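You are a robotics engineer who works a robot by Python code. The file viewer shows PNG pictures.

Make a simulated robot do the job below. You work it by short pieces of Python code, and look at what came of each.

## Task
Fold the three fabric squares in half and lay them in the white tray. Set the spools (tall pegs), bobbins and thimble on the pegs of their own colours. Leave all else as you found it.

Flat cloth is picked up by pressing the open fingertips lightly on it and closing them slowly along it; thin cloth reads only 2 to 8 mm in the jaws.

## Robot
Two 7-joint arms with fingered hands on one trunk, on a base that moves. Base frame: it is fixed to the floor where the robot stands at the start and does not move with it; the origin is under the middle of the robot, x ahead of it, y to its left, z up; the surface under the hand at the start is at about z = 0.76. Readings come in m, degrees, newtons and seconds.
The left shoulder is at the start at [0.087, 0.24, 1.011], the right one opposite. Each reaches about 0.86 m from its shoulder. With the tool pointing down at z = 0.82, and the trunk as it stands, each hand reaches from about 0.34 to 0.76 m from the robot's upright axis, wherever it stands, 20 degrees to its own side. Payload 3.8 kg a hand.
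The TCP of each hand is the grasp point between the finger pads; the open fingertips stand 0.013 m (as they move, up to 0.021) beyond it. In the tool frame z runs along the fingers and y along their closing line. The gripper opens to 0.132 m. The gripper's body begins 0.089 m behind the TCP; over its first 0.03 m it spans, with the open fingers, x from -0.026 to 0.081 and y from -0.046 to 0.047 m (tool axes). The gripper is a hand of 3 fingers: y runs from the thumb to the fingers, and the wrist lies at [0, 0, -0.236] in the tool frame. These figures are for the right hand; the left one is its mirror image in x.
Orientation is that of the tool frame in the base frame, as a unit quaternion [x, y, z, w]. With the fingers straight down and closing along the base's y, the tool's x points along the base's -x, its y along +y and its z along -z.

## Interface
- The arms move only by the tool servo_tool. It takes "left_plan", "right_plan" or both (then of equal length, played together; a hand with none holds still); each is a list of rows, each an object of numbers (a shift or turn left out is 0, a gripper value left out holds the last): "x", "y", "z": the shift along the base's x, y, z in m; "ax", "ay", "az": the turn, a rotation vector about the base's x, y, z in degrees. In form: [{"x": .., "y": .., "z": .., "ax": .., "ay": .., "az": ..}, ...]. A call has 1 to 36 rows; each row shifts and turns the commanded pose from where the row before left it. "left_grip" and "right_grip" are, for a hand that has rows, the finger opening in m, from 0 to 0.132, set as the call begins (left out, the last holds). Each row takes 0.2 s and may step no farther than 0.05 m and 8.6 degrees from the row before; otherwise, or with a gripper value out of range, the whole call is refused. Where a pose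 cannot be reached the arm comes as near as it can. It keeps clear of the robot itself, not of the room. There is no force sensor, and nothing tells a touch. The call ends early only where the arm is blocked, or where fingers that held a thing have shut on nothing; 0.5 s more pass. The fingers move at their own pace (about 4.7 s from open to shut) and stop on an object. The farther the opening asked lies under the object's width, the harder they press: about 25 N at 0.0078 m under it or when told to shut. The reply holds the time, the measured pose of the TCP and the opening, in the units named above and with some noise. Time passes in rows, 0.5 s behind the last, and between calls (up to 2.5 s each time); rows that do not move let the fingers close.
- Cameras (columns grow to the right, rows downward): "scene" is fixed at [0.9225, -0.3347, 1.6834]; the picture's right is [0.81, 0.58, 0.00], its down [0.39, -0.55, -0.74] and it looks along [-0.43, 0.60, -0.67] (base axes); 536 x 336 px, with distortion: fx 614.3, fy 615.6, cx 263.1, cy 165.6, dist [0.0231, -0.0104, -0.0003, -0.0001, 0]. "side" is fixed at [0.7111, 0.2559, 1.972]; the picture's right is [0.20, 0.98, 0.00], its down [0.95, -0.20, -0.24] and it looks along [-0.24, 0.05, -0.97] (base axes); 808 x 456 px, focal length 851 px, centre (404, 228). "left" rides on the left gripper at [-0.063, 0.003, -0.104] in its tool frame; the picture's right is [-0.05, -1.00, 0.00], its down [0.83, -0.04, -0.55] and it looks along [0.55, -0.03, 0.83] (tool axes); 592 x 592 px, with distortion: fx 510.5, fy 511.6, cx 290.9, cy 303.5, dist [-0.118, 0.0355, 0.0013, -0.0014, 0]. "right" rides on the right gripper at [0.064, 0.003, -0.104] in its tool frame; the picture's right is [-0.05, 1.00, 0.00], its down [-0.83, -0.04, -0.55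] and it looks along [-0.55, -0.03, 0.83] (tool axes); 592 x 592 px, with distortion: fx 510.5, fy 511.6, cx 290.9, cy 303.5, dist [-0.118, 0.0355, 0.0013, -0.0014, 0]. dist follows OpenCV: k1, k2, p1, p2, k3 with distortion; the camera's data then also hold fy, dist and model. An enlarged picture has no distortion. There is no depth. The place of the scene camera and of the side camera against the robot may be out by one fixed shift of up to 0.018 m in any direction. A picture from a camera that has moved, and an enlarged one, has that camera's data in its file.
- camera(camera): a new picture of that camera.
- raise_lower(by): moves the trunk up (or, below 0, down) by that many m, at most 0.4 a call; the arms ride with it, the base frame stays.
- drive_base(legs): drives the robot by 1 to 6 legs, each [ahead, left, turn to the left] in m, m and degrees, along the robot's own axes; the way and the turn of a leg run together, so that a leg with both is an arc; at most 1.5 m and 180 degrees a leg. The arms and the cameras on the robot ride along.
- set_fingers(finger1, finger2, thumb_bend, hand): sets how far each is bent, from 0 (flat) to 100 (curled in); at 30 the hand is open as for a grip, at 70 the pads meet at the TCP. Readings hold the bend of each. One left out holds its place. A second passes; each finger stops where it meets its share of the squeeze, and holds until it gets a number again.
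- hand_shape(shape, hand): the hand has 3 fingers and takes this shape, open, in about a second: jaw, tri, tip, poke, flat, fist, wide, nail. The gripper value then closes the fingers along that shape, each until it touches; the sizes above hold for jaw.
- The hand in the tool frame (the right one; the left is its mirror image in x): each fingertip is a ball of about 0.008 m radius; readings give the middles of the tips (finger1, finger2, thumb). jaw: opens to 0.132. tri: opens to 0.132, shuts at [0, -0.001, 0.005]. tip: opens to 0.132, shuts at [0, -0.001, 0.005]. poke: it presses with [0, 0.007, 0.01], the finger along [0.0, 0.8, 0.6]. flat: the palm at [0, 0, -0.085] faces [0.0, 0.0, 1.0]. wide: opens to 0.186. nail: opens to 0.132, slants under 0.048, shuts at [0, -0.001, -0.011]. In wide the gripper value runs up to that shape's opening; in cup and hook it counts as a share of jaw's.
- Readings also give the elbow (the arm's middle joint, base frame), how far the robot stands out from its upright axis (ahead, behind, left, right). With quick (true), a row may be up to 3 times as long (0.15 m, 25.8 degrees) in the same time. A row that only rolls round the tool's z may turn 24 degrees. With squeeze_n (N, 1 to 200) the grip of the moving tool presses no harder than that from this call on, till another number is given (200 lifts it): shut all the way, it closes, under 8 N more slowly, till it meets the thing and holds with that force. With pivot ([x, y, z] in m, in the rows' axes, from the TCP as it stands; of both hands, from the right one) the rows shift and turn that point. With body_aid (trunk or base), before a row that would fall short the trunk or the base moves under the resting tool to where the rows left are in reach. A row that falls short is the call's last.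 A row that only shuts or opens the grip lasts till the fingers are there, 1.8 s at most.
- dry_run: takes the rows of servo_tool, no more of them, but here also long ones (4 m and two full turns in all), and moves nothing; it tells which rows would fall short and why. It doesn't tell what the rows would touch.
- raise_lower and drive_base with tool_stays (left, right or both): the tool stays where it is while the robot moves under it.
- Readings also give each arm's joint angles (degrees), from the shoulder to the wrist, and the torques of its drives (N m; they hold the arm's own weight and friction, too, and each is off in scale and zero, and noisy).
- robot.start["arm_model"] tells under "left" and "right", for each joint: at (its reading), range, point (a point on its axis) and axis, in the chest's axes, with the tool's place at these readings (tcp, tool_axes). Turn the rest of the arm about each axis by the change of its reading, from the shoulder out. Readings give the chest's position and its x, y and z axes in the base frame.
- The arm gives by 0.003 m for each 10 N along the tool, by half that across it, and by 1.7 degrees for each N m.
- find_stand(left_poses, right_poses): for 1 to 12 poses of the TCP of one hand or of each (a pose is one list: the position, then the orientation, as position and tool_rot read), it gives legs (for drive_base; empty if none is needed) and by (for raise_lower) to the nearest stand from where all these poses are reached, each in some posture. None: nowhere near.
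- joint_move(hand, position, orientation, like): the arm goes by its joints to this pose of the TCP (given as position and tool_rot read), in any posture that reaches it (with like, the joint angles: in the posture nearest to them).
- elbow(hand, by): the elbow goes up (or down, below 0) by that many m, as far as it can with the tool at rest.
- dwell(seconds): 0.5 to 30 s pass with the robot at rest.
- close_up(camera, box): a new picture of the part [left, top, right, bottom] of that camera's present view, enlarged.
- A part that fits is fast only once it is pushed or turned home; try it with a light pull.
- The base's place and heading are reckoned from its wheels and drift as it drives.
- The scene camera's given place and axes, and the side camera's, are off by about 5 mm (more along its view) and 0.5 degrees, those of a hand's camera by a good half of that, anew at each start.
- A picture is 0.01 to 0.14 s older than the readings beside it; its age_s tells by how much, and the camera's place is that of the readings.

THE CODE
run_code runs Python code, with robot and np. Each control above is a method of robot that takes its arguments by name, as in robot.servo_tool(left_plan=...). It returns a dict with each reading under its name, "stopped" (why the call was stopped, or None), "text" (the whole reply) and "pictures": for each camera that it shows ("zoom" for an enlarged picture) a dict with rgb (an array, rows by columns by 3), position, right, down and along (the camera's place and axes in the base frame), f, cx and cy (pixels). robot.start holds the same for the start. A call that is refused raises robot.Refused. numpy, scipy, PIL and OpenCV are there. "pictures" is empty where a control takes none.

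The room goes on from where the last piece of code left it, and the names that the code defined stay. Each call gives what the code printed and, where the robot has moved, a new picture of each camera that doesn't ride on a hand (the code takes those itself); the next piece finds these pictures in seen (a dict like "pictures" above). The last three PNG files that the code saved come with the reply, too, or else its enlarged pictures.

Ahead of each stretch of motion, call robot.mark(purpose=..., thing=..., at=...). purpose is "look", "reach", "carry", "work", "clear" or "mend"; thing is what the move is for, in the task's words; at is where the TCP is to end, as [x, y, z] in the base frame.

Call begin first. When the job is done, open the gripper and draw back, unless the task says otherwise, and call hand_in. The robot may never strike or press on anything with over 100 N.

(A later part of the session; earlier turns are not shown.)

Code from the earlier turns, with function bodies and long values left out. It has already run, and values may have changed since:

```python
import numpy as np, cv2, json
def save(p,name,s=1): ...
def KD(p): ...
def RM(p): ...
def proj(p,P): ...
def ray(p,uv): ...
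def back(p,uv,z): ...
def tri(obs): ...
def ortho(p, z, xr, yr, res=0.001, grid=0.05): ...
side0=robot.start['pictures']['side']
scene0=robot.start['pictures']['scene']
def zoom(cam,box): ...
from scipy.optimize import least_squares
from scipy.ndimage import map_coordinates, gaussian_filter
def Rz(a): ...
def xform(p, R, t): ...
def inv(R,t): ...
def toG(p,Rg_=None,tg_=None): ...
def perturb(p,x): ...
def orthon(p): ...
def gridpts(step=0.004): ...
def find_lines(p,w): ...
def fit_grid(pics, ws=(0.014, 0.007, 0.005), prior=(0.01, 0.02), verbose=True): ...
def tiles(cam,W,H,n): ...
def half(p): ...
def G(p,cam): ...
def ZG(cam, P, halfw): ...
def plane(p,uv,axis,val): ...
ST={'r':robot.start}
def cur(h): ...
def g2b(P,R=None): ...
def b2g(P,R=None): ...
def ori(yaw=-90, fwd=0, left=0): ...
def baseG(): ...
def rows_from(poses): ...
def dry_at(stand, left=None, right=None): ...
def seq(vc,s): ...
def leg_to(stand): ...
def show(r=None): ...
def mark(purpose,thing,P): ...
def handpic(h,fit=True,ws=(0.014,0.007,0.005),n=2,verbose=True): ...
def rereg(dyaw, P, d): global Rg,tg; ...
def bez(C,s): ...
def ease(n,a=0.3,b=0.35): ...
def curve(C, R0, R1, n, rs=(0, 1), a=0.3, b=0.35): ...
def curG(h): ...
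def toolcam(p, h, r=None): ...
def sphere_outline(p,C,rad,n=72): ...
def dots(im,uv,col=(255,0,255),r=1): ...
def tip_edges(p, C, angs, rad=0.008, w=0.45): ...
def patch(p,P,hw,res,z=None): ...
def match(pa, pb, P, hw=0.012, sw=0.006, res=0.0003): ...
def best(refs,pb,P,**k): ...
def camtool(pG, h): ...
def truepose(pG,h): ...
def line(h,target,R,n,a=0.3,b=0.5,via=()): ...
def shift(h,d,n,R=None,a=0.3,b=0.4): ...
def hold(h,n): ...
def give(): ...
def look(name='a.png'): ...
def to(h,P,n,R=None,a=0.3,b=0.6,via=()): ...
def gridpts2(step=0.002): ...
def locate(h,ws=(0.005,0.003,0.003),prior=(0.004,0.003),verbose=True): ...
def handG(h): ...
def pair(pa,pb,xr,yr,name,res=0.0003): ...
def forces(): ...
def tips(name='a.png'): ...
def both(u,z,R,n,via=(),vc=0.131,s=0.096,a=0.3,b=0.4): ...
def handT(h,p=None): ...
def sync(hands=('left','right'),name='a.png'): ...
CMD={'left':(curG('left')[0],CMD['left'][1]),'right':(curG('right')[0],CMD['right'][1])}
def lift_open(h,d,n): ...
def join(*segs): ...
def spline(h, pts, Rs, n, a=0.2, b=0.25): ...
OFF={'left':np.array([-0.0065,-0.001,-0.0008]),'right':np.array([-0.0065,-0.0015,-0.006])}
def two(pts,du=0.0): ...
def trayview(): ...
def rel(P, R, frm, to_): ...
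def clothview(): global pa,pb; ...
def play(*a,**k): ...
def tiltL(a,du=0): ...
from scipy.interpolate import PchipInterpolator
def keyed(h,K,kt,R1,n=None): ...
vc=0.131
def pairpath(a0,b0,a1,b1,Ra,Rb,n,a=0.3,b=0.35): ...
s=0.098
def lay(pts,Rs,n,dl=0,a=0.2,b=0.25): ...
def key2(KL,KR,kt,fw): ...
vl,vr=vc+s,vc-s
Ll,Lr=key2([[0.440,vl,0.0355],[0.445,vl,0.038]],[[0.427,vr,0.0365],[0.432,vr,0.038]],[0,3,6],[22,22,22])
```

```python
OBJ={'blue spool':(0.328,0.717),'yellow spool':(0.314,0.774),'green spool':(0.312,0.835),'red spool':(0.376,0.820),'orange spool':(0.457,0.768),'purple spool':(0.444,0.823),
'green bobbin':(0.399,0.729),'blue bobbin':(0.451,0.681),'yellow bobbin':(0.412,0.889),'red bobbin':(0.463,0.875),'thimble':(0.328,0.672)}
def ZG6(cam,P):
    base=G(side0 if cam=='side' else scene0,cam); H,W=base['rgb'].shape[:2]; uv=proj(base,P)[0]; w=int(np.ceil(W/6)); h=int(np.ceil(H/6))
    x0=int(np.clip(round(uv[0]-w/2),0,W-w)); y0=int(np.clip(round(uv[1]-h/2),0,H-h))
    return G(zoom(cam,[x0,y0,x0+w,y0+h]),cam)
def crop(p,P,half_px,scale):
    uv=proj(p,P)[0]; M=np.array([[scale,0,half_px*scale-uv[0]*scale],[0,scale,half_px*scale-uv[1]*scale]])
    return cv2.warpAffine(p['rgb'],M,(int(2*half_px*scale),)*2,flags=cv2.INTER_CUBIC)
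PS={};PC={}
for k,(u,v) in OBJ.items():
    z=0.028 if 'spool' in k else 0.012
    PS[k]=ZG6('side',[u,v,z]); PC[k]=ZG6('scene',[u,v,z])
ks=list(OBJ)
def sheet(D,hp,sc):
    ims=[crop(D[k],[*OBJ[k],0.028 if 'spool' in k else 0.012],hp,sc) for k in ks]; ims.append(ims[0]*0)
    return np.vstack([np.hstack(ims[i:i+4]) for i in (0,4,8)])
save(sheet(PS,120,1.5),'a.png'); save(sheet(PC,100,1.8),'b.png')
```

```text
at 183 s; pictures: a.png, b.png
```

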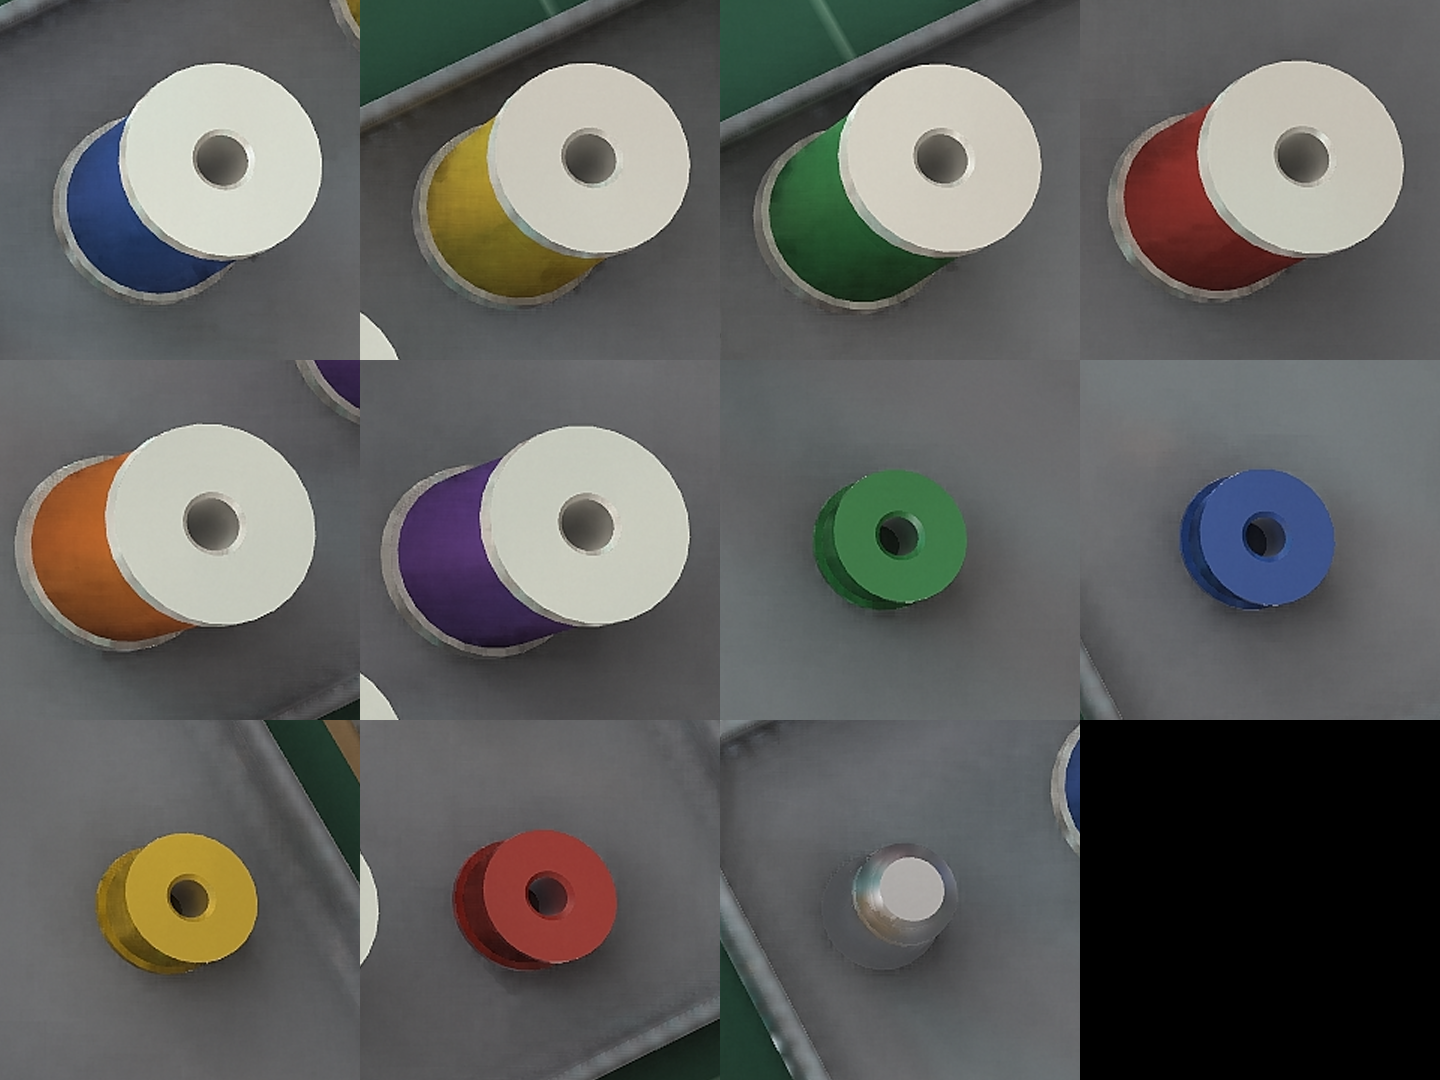

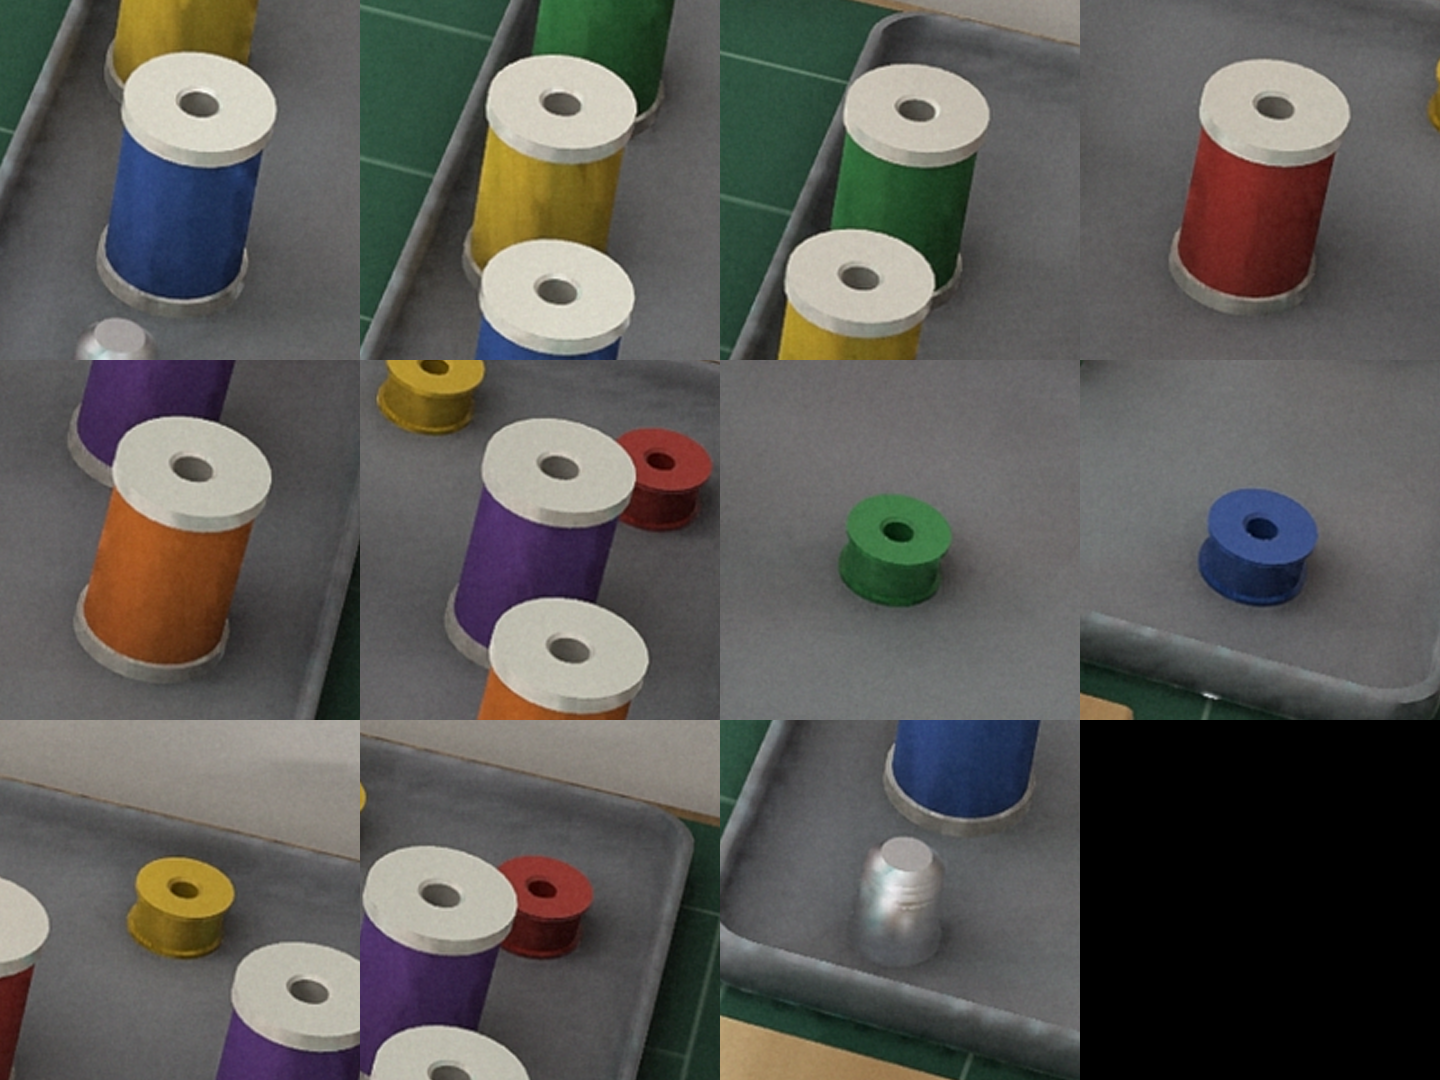

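```python
from scipy.ndimage import gaussian_filter
def edge_find(p,P,Nrm,w,sig=0.8,thr=3.0):
    # P: 3D points on a model edge, Nrm: points a little outside. returns found uv, image normals, ok
    if '_sm' not in p: p['_sm']=gaussian_filter(p['rgb'].astype(float),(sig,sig,0))
    im=p['_sm']; H,W=im.shape[:2]; uv=P; n=Nrm
    s=np.arange(-w,w+0.01,0.25); Q=uv[:,None,:]+n[:,None,:]*s[None,:,None]
    prof=np.stack([map_coordinates(im[:,:,c],[Q[...,1],Q[...,0]],order=1,mode='nearest') for c in range(3)],-1)
    g=np.linalg.norm(prof[:,4:]-prof[:,:-4],axis=2); s2=s[2:-2]; i=g.argmax(1); pk=g.max(1)
    wg=np.clip(g-0.6*pk[:,None],0,None)*(abs(s2[None]-s2[i][:,None])<2.1); c=(wg*s2).sum(1)/(wg.sum(1)+1e-9)
    ok=(pk>thr)&(i>0)&(i<len(s2)-1)&(uv[:,0]>w)&(uv[:,0]<W-w)&(uv[:,1]>w)&(uv[:,1]<H-w)
    return uv+n*c[:,None],ok
def circ(C,r,ang,R=None):
    d=np.c_[np.cos(ang),np.sin(ang),0*ang]*r
    return np.array(C)+(d if R is None else d@R.T)
def fit_edges(model,x0,ws=(6,3,2),sc=None,verbose=False,prior=None):
    # model(x) -> list of (picture, 3D points along a curve, in order)
    x=np.array(x0,float)
    for w in ws:
        obs=[]
        for p,P in model(x):
            uv=proj(p,P); t=np.gradient(uv,axis=0); t/=np.linalg.norm(t,axis=1,keepdims=True)+1e-12; n=np.c_[t[:,1],-t[:,0]]
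            f,ok=edge_find(p,uv,n,w); obs.append((f,n,ok))
        def res(x):
            r=np.concatenate([(((proj(p,P)-f)*n).sum(1))[ok] for (p,P),(f,n,ok) in zip(model(x),obs)])
            return r if prior is None else np.r_[r,prior(x)]
        so=least_squares(res,x,loss='cauchy',f_scale=0.5,x_scale=0.001 if sc is None else sc); x=so.x
    r=res(x); return x,float(np.median(abs(r))),len(r),obs
def azim(p,C): d=p['position']-np.array(C); return np.arctan2(d[1],d[0])
hs=[(222,158),(591,158),(942,157),(1303,156),(213,522),(588,523),(900,535),(1265,536),(189,895),(548,894),(911,889)]
hc=[(198,103),(561,104),(916,110),(1274,107),(192,467),(559,467),(898,531),(1261,528),(184,890),(541,888),(906,853)]
TOP={}
for i,k in enumerate(ks):
    P=[*OBJ[k],0.028 if 'spool' in k else 0.012]; o=np.array([i%4,i//4])*360+180
    a=proj(PS[k],P)[0]+(np.array(hs[i])-o)/1.5; b=proj(PC[k],P)[0]+(np.array(hc[i])-o)/1.8
    X,e=tri([(PS[k],a),(PC[k],b)]); r0=0.0155 if 'spool' in k else 0.0105 if 'bobbin' in k else 0.005
    def model(x,k=k,X=X):
        out=[]
        for p in (PS[k],PC[k]):
            az=azim(p,X); out.append((p,circ(x[:3],x[3],az+np.linspace(0,2*np.pi,90))))
        return out
    x,m,n,_=fit_edges(model,[*X,r0],ws=(4,2.5,2)); TOP[k]=x
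    print(k,X.round(4),np.round(e,4),'fit',x.round(4),round(m,2),n)
```

```text
blue spool [0.3288 0.7178 0.0483] [0. 0.] fit [0.329  0.7177 0.0489 0.015 ] 0.08 174
yellow spool [0.3155 0.7753 0.048 ] [0.0001 0.0001] fit [0.3156 0.775  0.0491 0.015 ] 0.11 173
green spool [0.3129 0.8341 0.048 ] [0. 0.] fit [0.3131 0.8339 0.0489 0.015 ] 0.11 173
red spool [0.3757 0.8194 0.0481] [0. 0.] fit [0.3759 0.8193 0.049  0.015 ] 0.1 168
orange spool [0.4556 0.7661 0.0486] [0. 0.] fit [0.4558 0.7661 0.049  0.015 ] 0.09 164
purple spool [0.4439 0.8224 0.0481] [0.0001 0.0001] fit [0.4441 0.8222 0.049  0.015 ] 0.1 167
green bobbin [0.3983 0.7285 0.0147] [0. 0.] fit [0.3983 0.7281 0.0155 0.0103] 0.1 178
blue bobbin [0.4506 0.6811 0.015 ] [0. 0.] fit [0.4507 0.6811 0.0157 0.0103] 0.09 177
yellow bobbin [0.4121 0.8896 0.0144] [0.0002 0.0002] fit [0.4123 0.889  0.0157 0.0103] 0.09 180
red bobbin [0.4625 0.8752 0.015 ] [0. 0.] fit [0.4628 0.875  0.0157 0.0103] 0.07 162
thimble [0.3279 0.6702 0.0263] [0. 0.] fit [0.3279 0.6705 0.0259 0.005 ] 0.07 176
at 183 s; pictures: none, as the robot has not moved
```

```python
def reach_test(stand):
    seq=[([0.35,0.55,0.15],ori(-110)),([0.329,0.718,0.04],ori(-90)),([0.403,0.351,0.05],ori(-90)),([0.403,0.55,0.11],ori(-90)),([0.456,0.766,0.11],ori(-135)),([0.456,0.766,0.04],ori(-135)),([0.444,0.822,0.12],ori(-150)),([0.444,0.822,0.04],ori(-150)),([0.463,0.875,0.018],ori(-175,6)),([0.412,0.889,0.018],ori(-120,3,3)),([0.313,0.834,0.04],ori(-90)),([0.336,0.584,0.03],ori(-90))]
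    t=dry_at(stand,seq); return t[:420]
for st in ([-0.255,0.335,-25],[-0.28,0.37,-35],[-0.26,0.36,-30],[-0.245,0.33,-15]):
    print(st,reach_test(st)); print()
am=robot.start['arm_model']['left']; print(am)
print(ST['r']['chest position'],ST['r']['chest axes'],ST['r']['robot x, y, heading'],b2g([0,0,0]))
```

```text
[-0.255, 0.335, -25] every row is in reach
left fingertips at the last pose, as now bent (base frame): [[0.444, 0.515, 0.783], [0.43, 0.534, 0.783], [0.405, 0.5, 0.784]]

[-0.28, 0.37, -35] every row is in reach
left fingertips at the last pose, as now bent (base frame): [[0.384, 0.56, 0.783], [0.366, 0.576, 0.783], [0.348, 0.538, 0.784]]

[-0.26, 0.36, -30] every row is in reach
left fingertips at the last pose, as now bent (base frame): [[0.414, 0.527, 0.783], [0.398, 0.545, 0.783], [0.376, 0.508, 0.784]]

[-0.245, 0.33, -15] left hand would fall short: row 9 (row 9: the arm is stretched; short by 0.011 m and 4.0 degrees; another posture of the arm reaches the last pose; with body_aid the robot looks for a place from which the rows are in reach)
left fingertips at the last pose, as now bent (base frame): [[0.525, 0.448, 0.783], [0.514, 0.469, 0.783], [0.483, 0.439, 0.784]]

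{'at': [54.8, 132.89, -18.87, 115.44, 127.77, -81.67, 112.81], 'range': [[-66.0, 170.0], [-23.0, 147.0], [-147.0, 147.0], [2.0, 144.0], [-164.0, 164.0], [-115.0, 115.0], [-172.0, 172.0]], 'point': [[0.02, 0.1739, 0.0], [0.0367, 0.2404, 0.0083], [0.0024, 0.3165, 0.0571], [-0.0544, 0.4927, 0.1894], [0.028, 0.4772, 0.2434], [0.202, 0.4006, 0.3128], [0.2302, 0.401, 0.2656]], 'axis': [[0.0, -0.9553, -0.2955], [0.5765, -0.2415, 0.7806], [0.3544, -0.7869, -0.5051], [0.5102, 0.6154, -0.6008], [-0.8599, 0.3785, -0.3426], [-0.3256, -0.9235, -0.203], [-0.5137, -0.0074, 0.8579]], 'slides': [False, False, False, False, False, False, False], 'tcp': [0.3234, 0.4023, 0.11], 'tool_axes': [[-0.8579, -0.0044, -0.5137], [-0.0076, 1.0, 0.0041], [0.5137, 0.0074, -0.8579]]}
[0.1547, -0.0324, 1.0258] [[0.8374, 0.188, -0.5133], [-0.2191, 0.9757, 0.0], [0.5008, 0.1124, 0.8582]] [0.1055, -0.0461, 12.7] [-0.3511  0.2443 -0.7583]
at 183 s; pictures: scene, side
```

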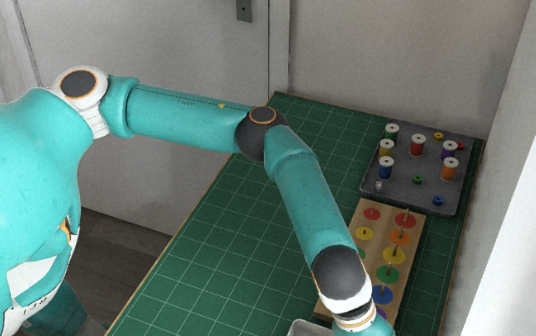

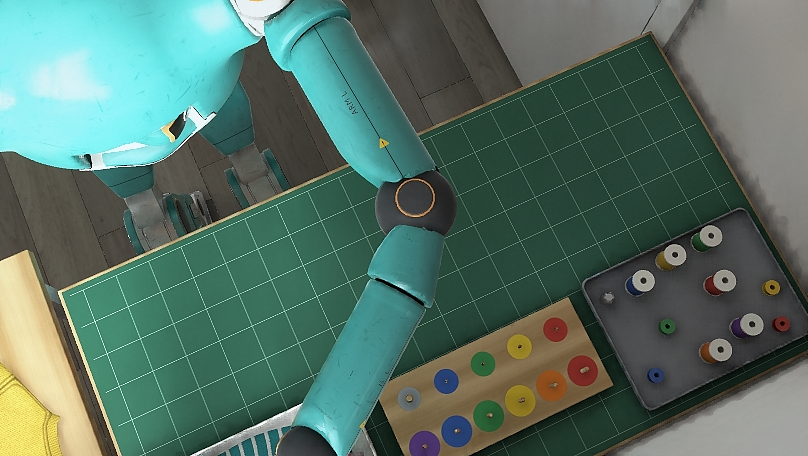

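```python
S3=[-0.26,0.36,-30]; Snow=list(baseG())
tl=rel([0.335,0.56,0.15],ori(-100,0,0.5),S3,Snow); print(tl[0])
Ll=spline('left',[[0.438,vl,0.054],[0.415,0.245,0.09],[0.35,0.36,0.135],[0.26,0.52,0.15],tl[0]],[(0.15,ori(-90,18)),(1,tl[1])],19,a=0.45,b=0.3)
Lr=spline('right',[[0.423,vr,0.052],[0.395,0.045,0.09],[0.35,0.11,0.145],[0.31,0.205,0.17]],[(0.25,ori(-91,19)),(1,ori(-90,8))],19,a=0.45,b=0.3)
print([round(float(np.linalg.norm((a[0]-b[0])[:2])),3) for a,b in zip(Ll,Lr)])
play(Ll,Lr,dry=True); play(Ll,Lr,lg=0.040,rg=0.05); print(give())
pr4=handT('right'); save(pr4,'a.png',1.6); save(ortho(pr4,0.018,(0.27,0.49),(-0.04,0.30),0.0003,0.02),'b.png'); save(ZG('side',[0.34,0.2,0.02],0.12),'c.png',1.5)
```

```text
[0.1596 0.6434 0.15  ]
[0.197, 0.197, 0.197, 0.199, 0.207, 0.222, 0.243, 0.268, 0.292, 0.314, 0.336, 0.357, 0.377, 0.396, 0.414, 0.43, 0.444, 0.454, 0.461, 0.463]
left 19 max step 0.0397 2.27
right 19 max step 0.0195 1.07
every row is in reach
left fingertips at the last pose, as now bent (base frame): [[0.437, 0.508, 0.904], [0.424, 0.529, 0.904], [0.396, 0.496, 0.905]]
right fingertips at the last pose, as now bent (base frame): [[0.675, 0.13, 0.933], [0.681, 0.107, 0.933], [0.637, 0.109, 0.928]]
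t 187.4 stopped None base [-0.259  0.175 -0.38 ]
left G [0.1672 0.6456 0.1514] z [-0.005  0.01  -1.   ] y [ 0.941  0.339 -0.001] open 0.0398 bend [58.0, 58.0, 58.0] elbowG [-0.12   0.719  0.365] q [105.0, 114.8, -66.9, 106.6, 108.0, -93.1, 39.9]
right G [0.3159 0.2062 0.1774] z [ 0.136 -0.001 -0.991] y [0.991 0.002 0.136] open 0.0494 bend [55.0, 55.0, 55.0] elbowG [ 0.142 -0.055  0.389] q [139.0, 35.3, -84.5, 72.8, 103.2, -89.4, 66.6]
{'left': array([-0.22,  0.33,  0.43]), 'right': array([-0.58, -0.28,  0.83])}
at 187 s; pictures: scene, side, a.png, b.png, c.png
```

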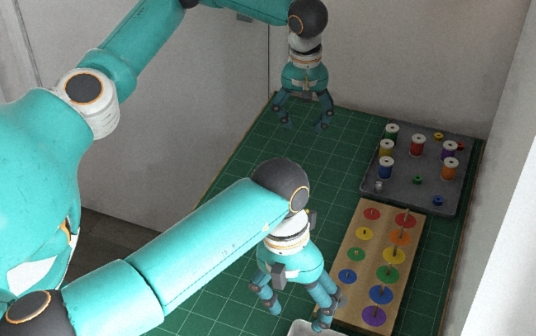

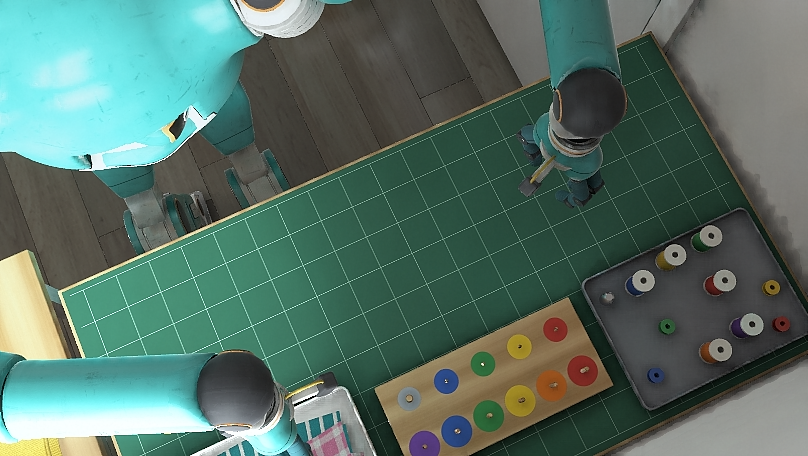

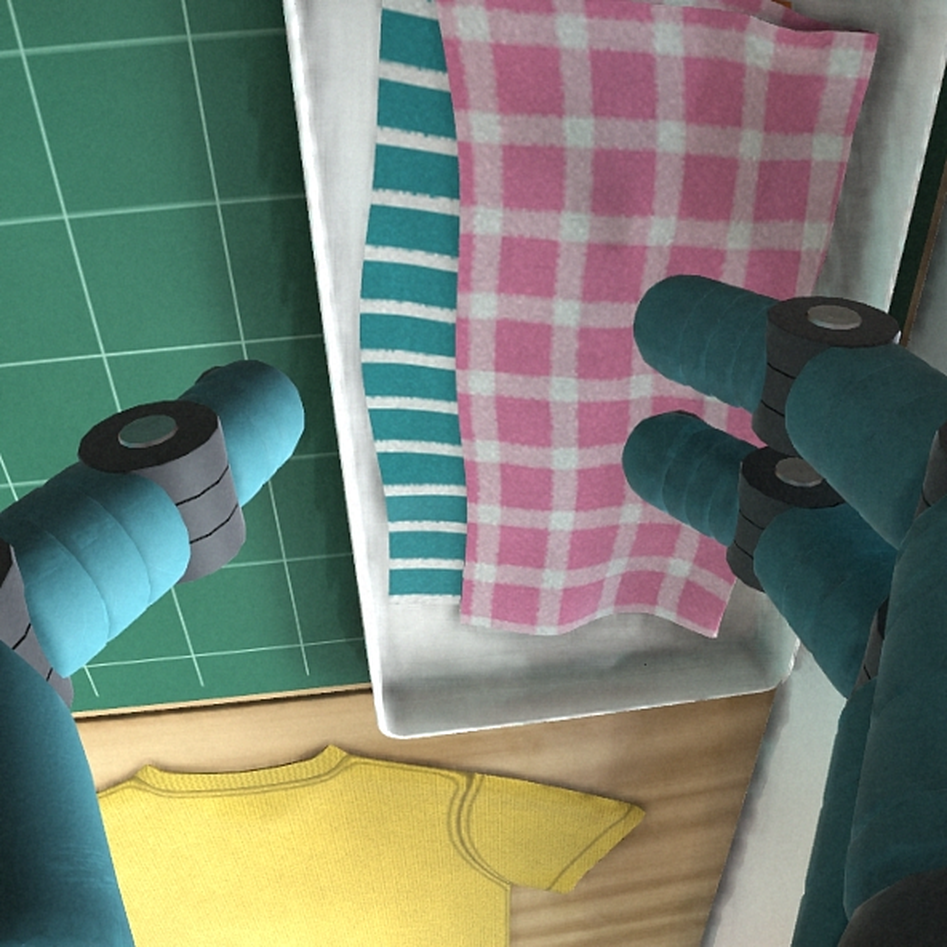

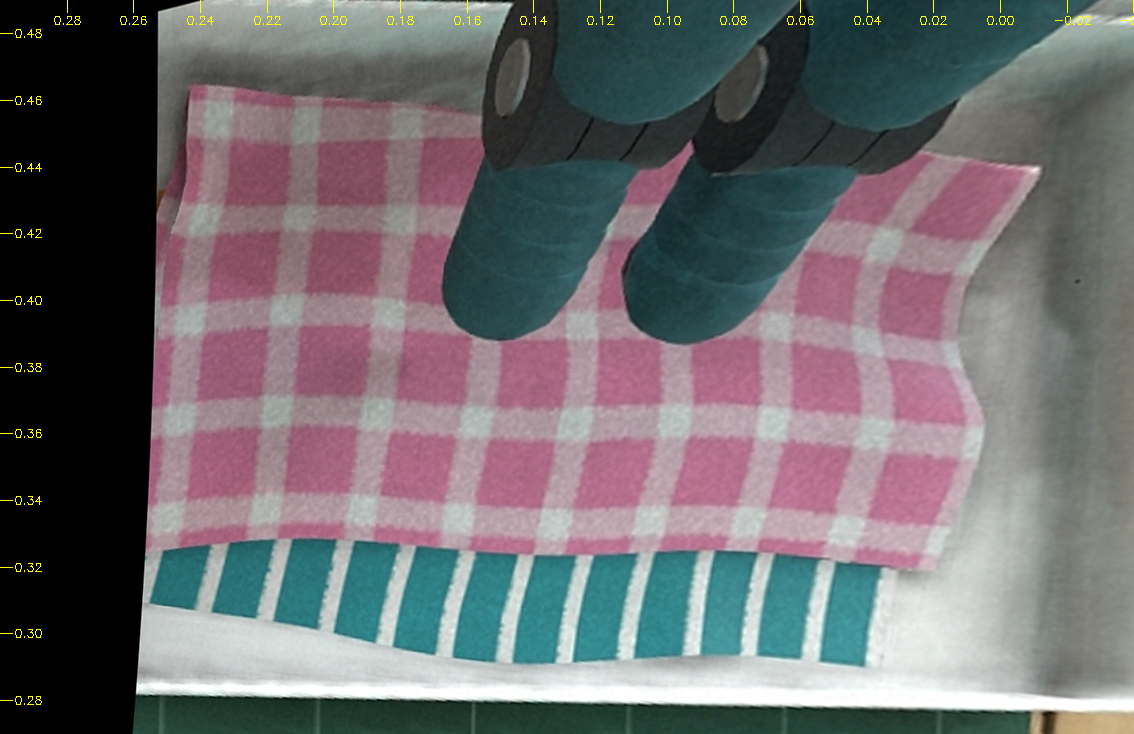

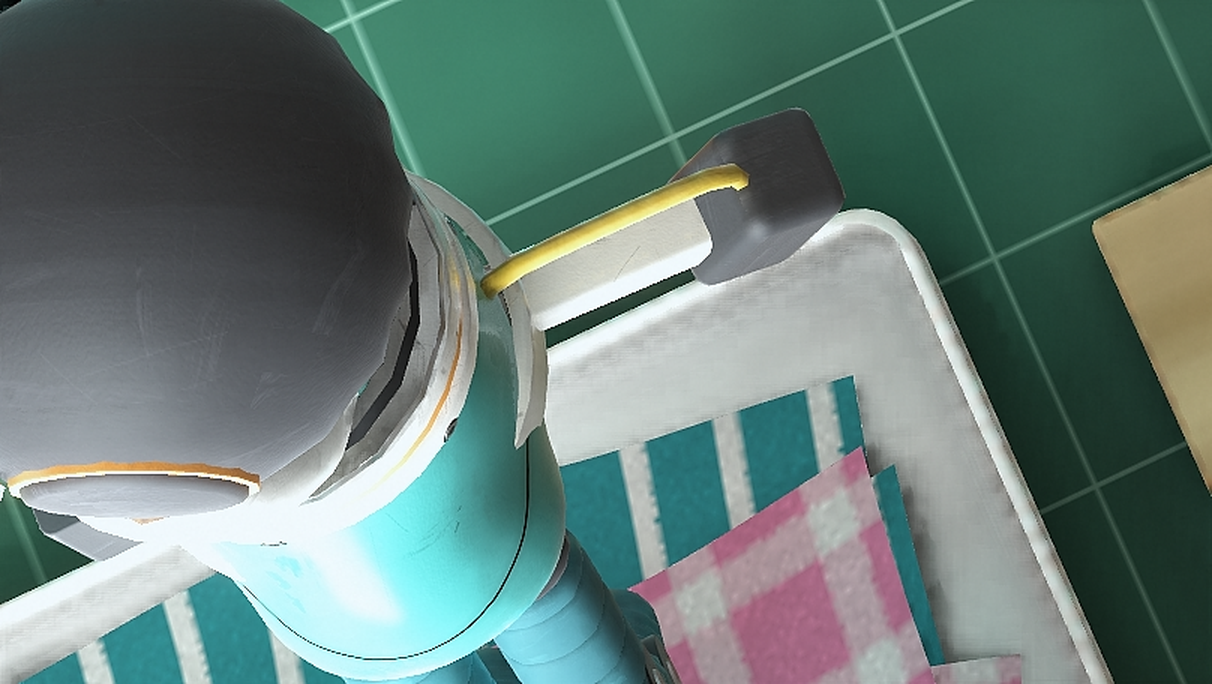

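```python
zs=ZG('side',[0.36,0.25,0.02],0.10); save(ortho(zs,0.015,(0.27,0.45),(0.18,0.30),0.0002,0.01),'a.png')
z1=handT('right',zoom('right',[220,280,480,440])); save(z1,'b.png',2)
z2=handT('right',zoom('right',[380,0,592,130])); save(z2,'c.png',1.6)
```

```text
at 187 s; pictures: a.png, b.png, c.png
```

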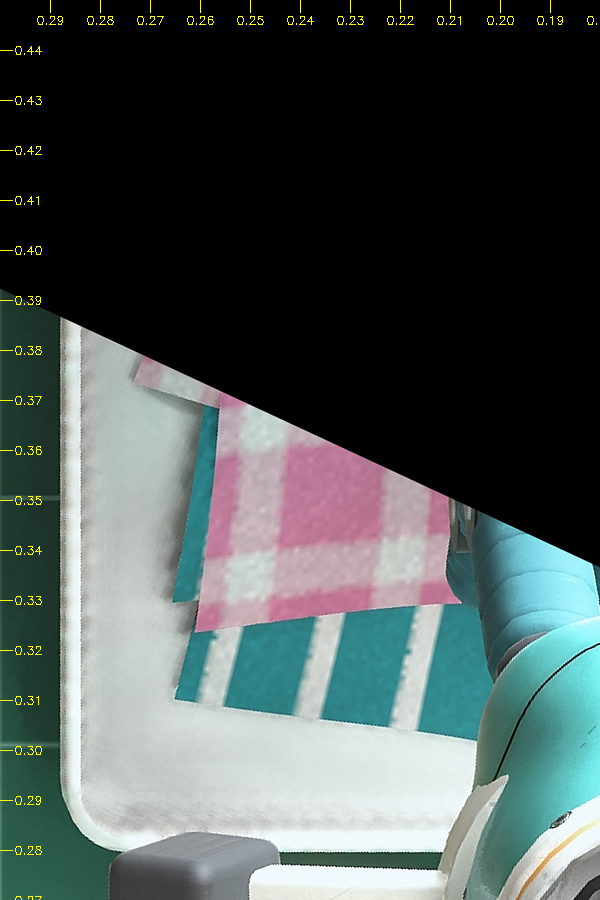

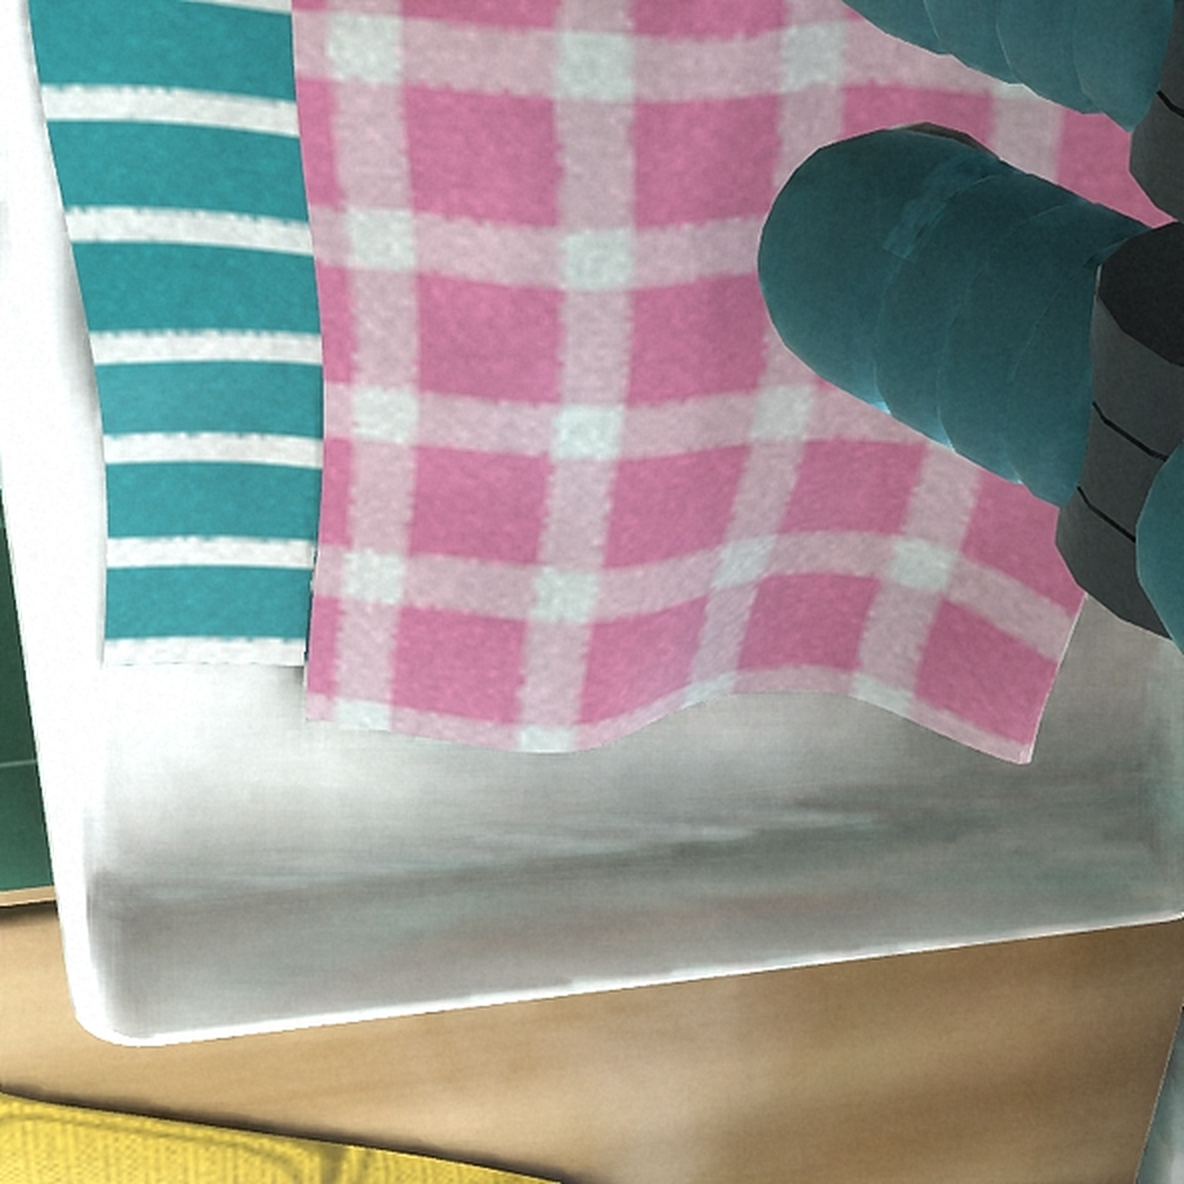

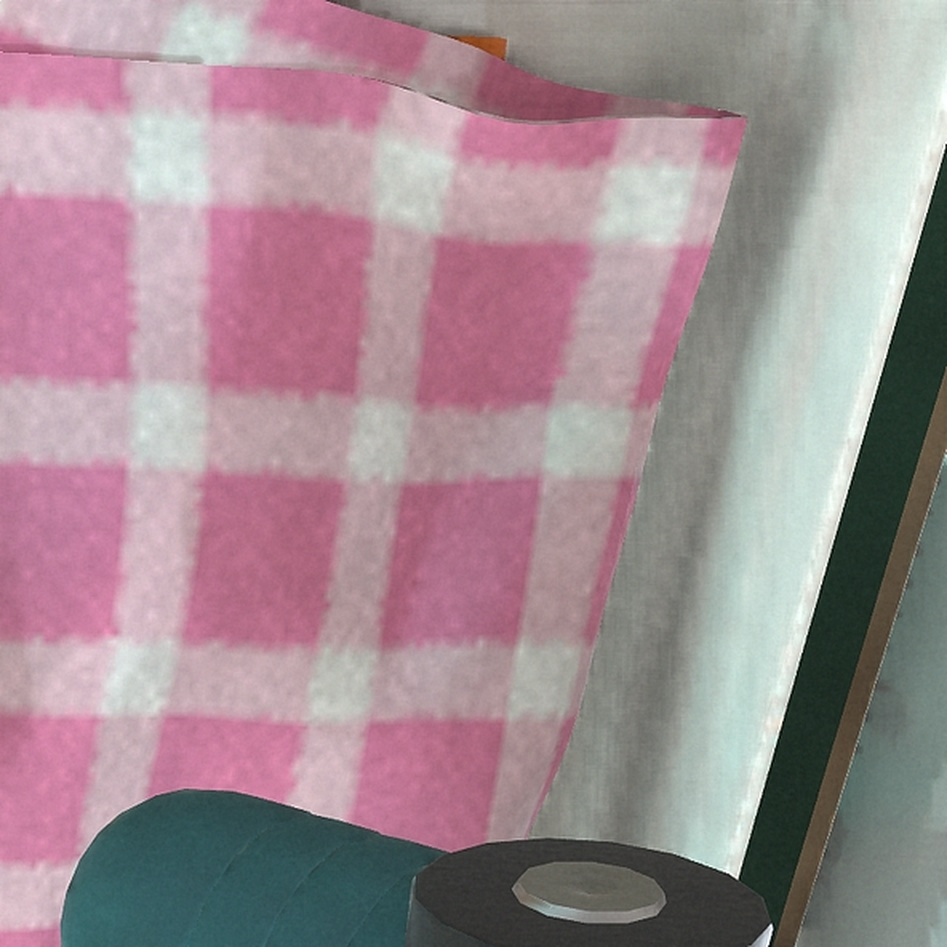

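```python
mark('look','fabric squares in the white tray',[0.34,-0.075,0.055])
p0,R0=CMD['right']; n=14
pos=spline('right',[[0.315,0.10,0.145],[0.33,-0.02,0.10],[0.34,-0.075,0.055]],[(1,R0)],n,a=0.3,b=0.4)
e=ease(n,0.3,0.4); Lr=[(pos[i][0],ori(-90+168*e[i],8*(1-e[i]),6*e[i])) for i in range(n+1)]
play(None,Lr,dry=True)
```

```text
right 14 max step 0.0296 16.08
every row is in reach
right fingertips at the last pose, as now bent (base frame): [[0.718, -0.164, 0.815], [0.717, -0.14, 0.817], [0.785, -0.151, 0.816]]
at 187 s; pictures: scene, side
```

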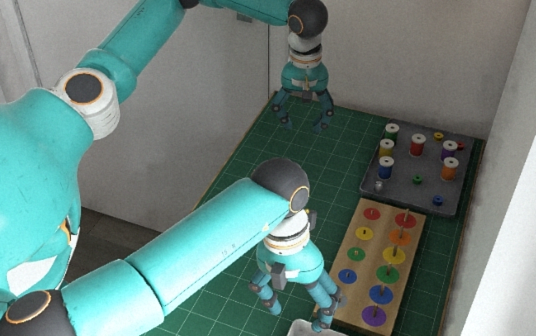

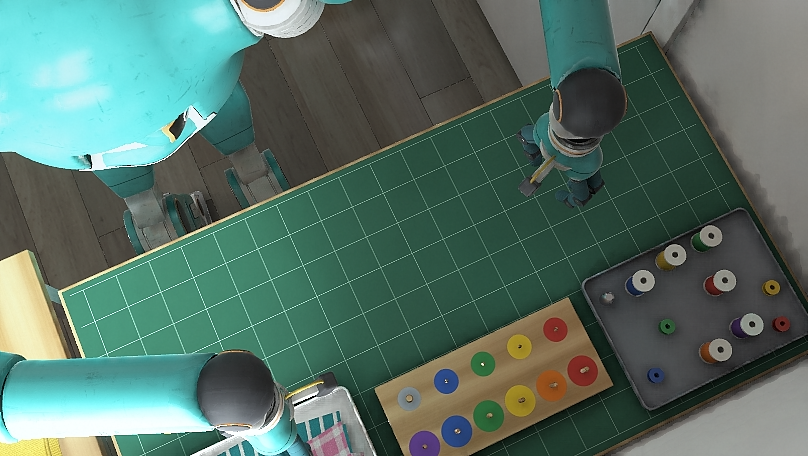

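```python
Lr=spline('right',[[0.32,0.10,0.15],[0.335,-0.03,0.105],[0.345,-0.085,0.06]],[(1,ori(-90,0,58))],12,a=0.3,b=0.4)
play(None,Lr,dry=True); play(None,Lr)
pr5=handT('right'); save(pr5,'a.png',1.6)
```

```text
right 12 max step 0.0356 6.54
every row is in reach
right fingertips at the last pose, as now bent (base frame): [[0.787, -0.143, 0.833], [0.79, -0.155, 0.812], [0.724, -0.165, 0.823]]
t 190.4 stopped None base [-0.259  0.175 -0.38 ]
left G [0.167  0.6451 0.151 ] z [-0.005  0.01  -1.   ] y [ 0.941  0.339 -0.001] open 0.0398 bend [58.0, 58.0, 58.0] elbowG [-0.12   0.719  0.366] q [104.7, 114.8, -66.8, 106.8, 108.0, -92.8, 40.0]
right G [ 0.3501 -0.0838  0.0671] z [ 0.005  0.849 -0.529] y [ 1.    -0.005  0.001] open 0.0494 bend [55.0, 55.0, 55.0] elbowG [ 0.052 -0.297  0.227] q [87.8, 71.9, -57.4, 60.3, 145.2, -79.6, -1.1]
at 190 s; pictures: scene, side, a.png
```

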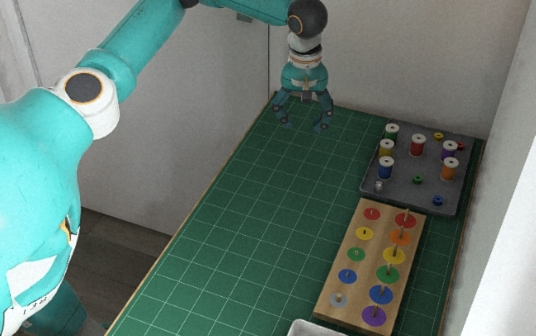

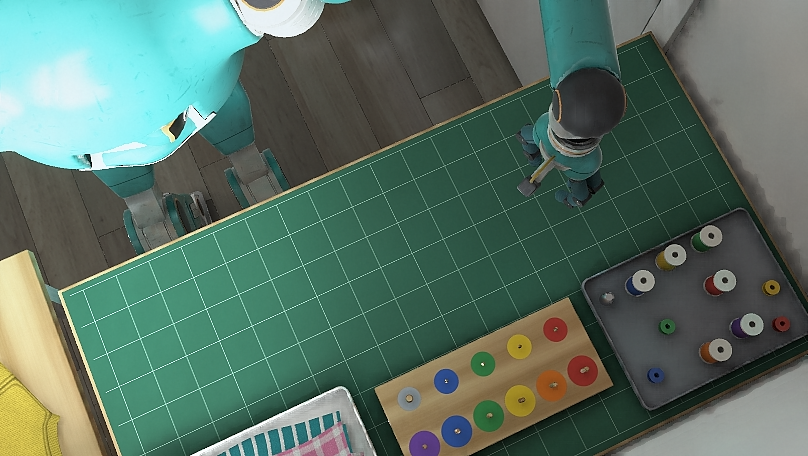

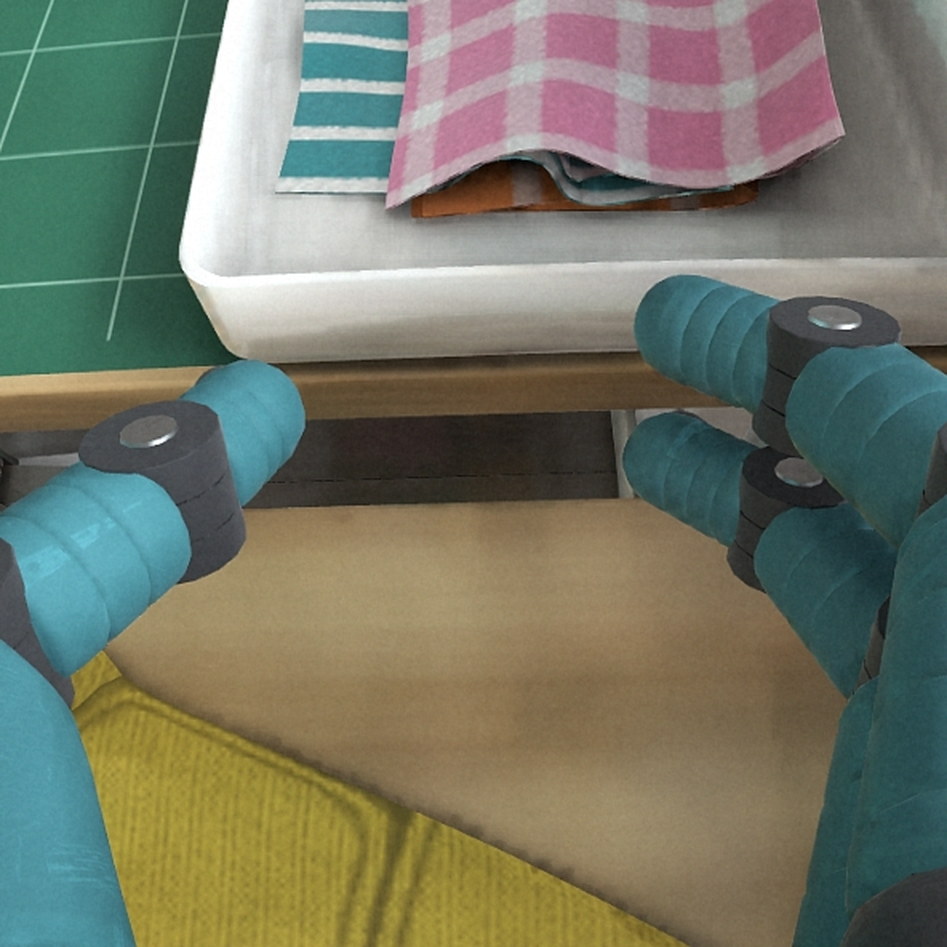

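```python
z1=handT('right',zoom('right',[225,70,385,150])); z2=handT('right',zoom('right',[375,70,535,150]))
print(z1['rgb'].shape)
def brighten(a,g=0.7): return (255*(a/255.)**g).astype(np.uint8)
save(brighten(z1['rgb']),'a.png',2.2); save(brighten(z2['rgb']),'b.png',2.2)
zs=ZG('side',[0.36,0.22,0.02],0.10); save(ortho(zs,0.015,(0.27,0.45),(0.13,0.30),0.0002,0.01),'c.png')
```

```text
(592, 592, 3)
at 190 s; pictures: a.png, b.png, c.png
```

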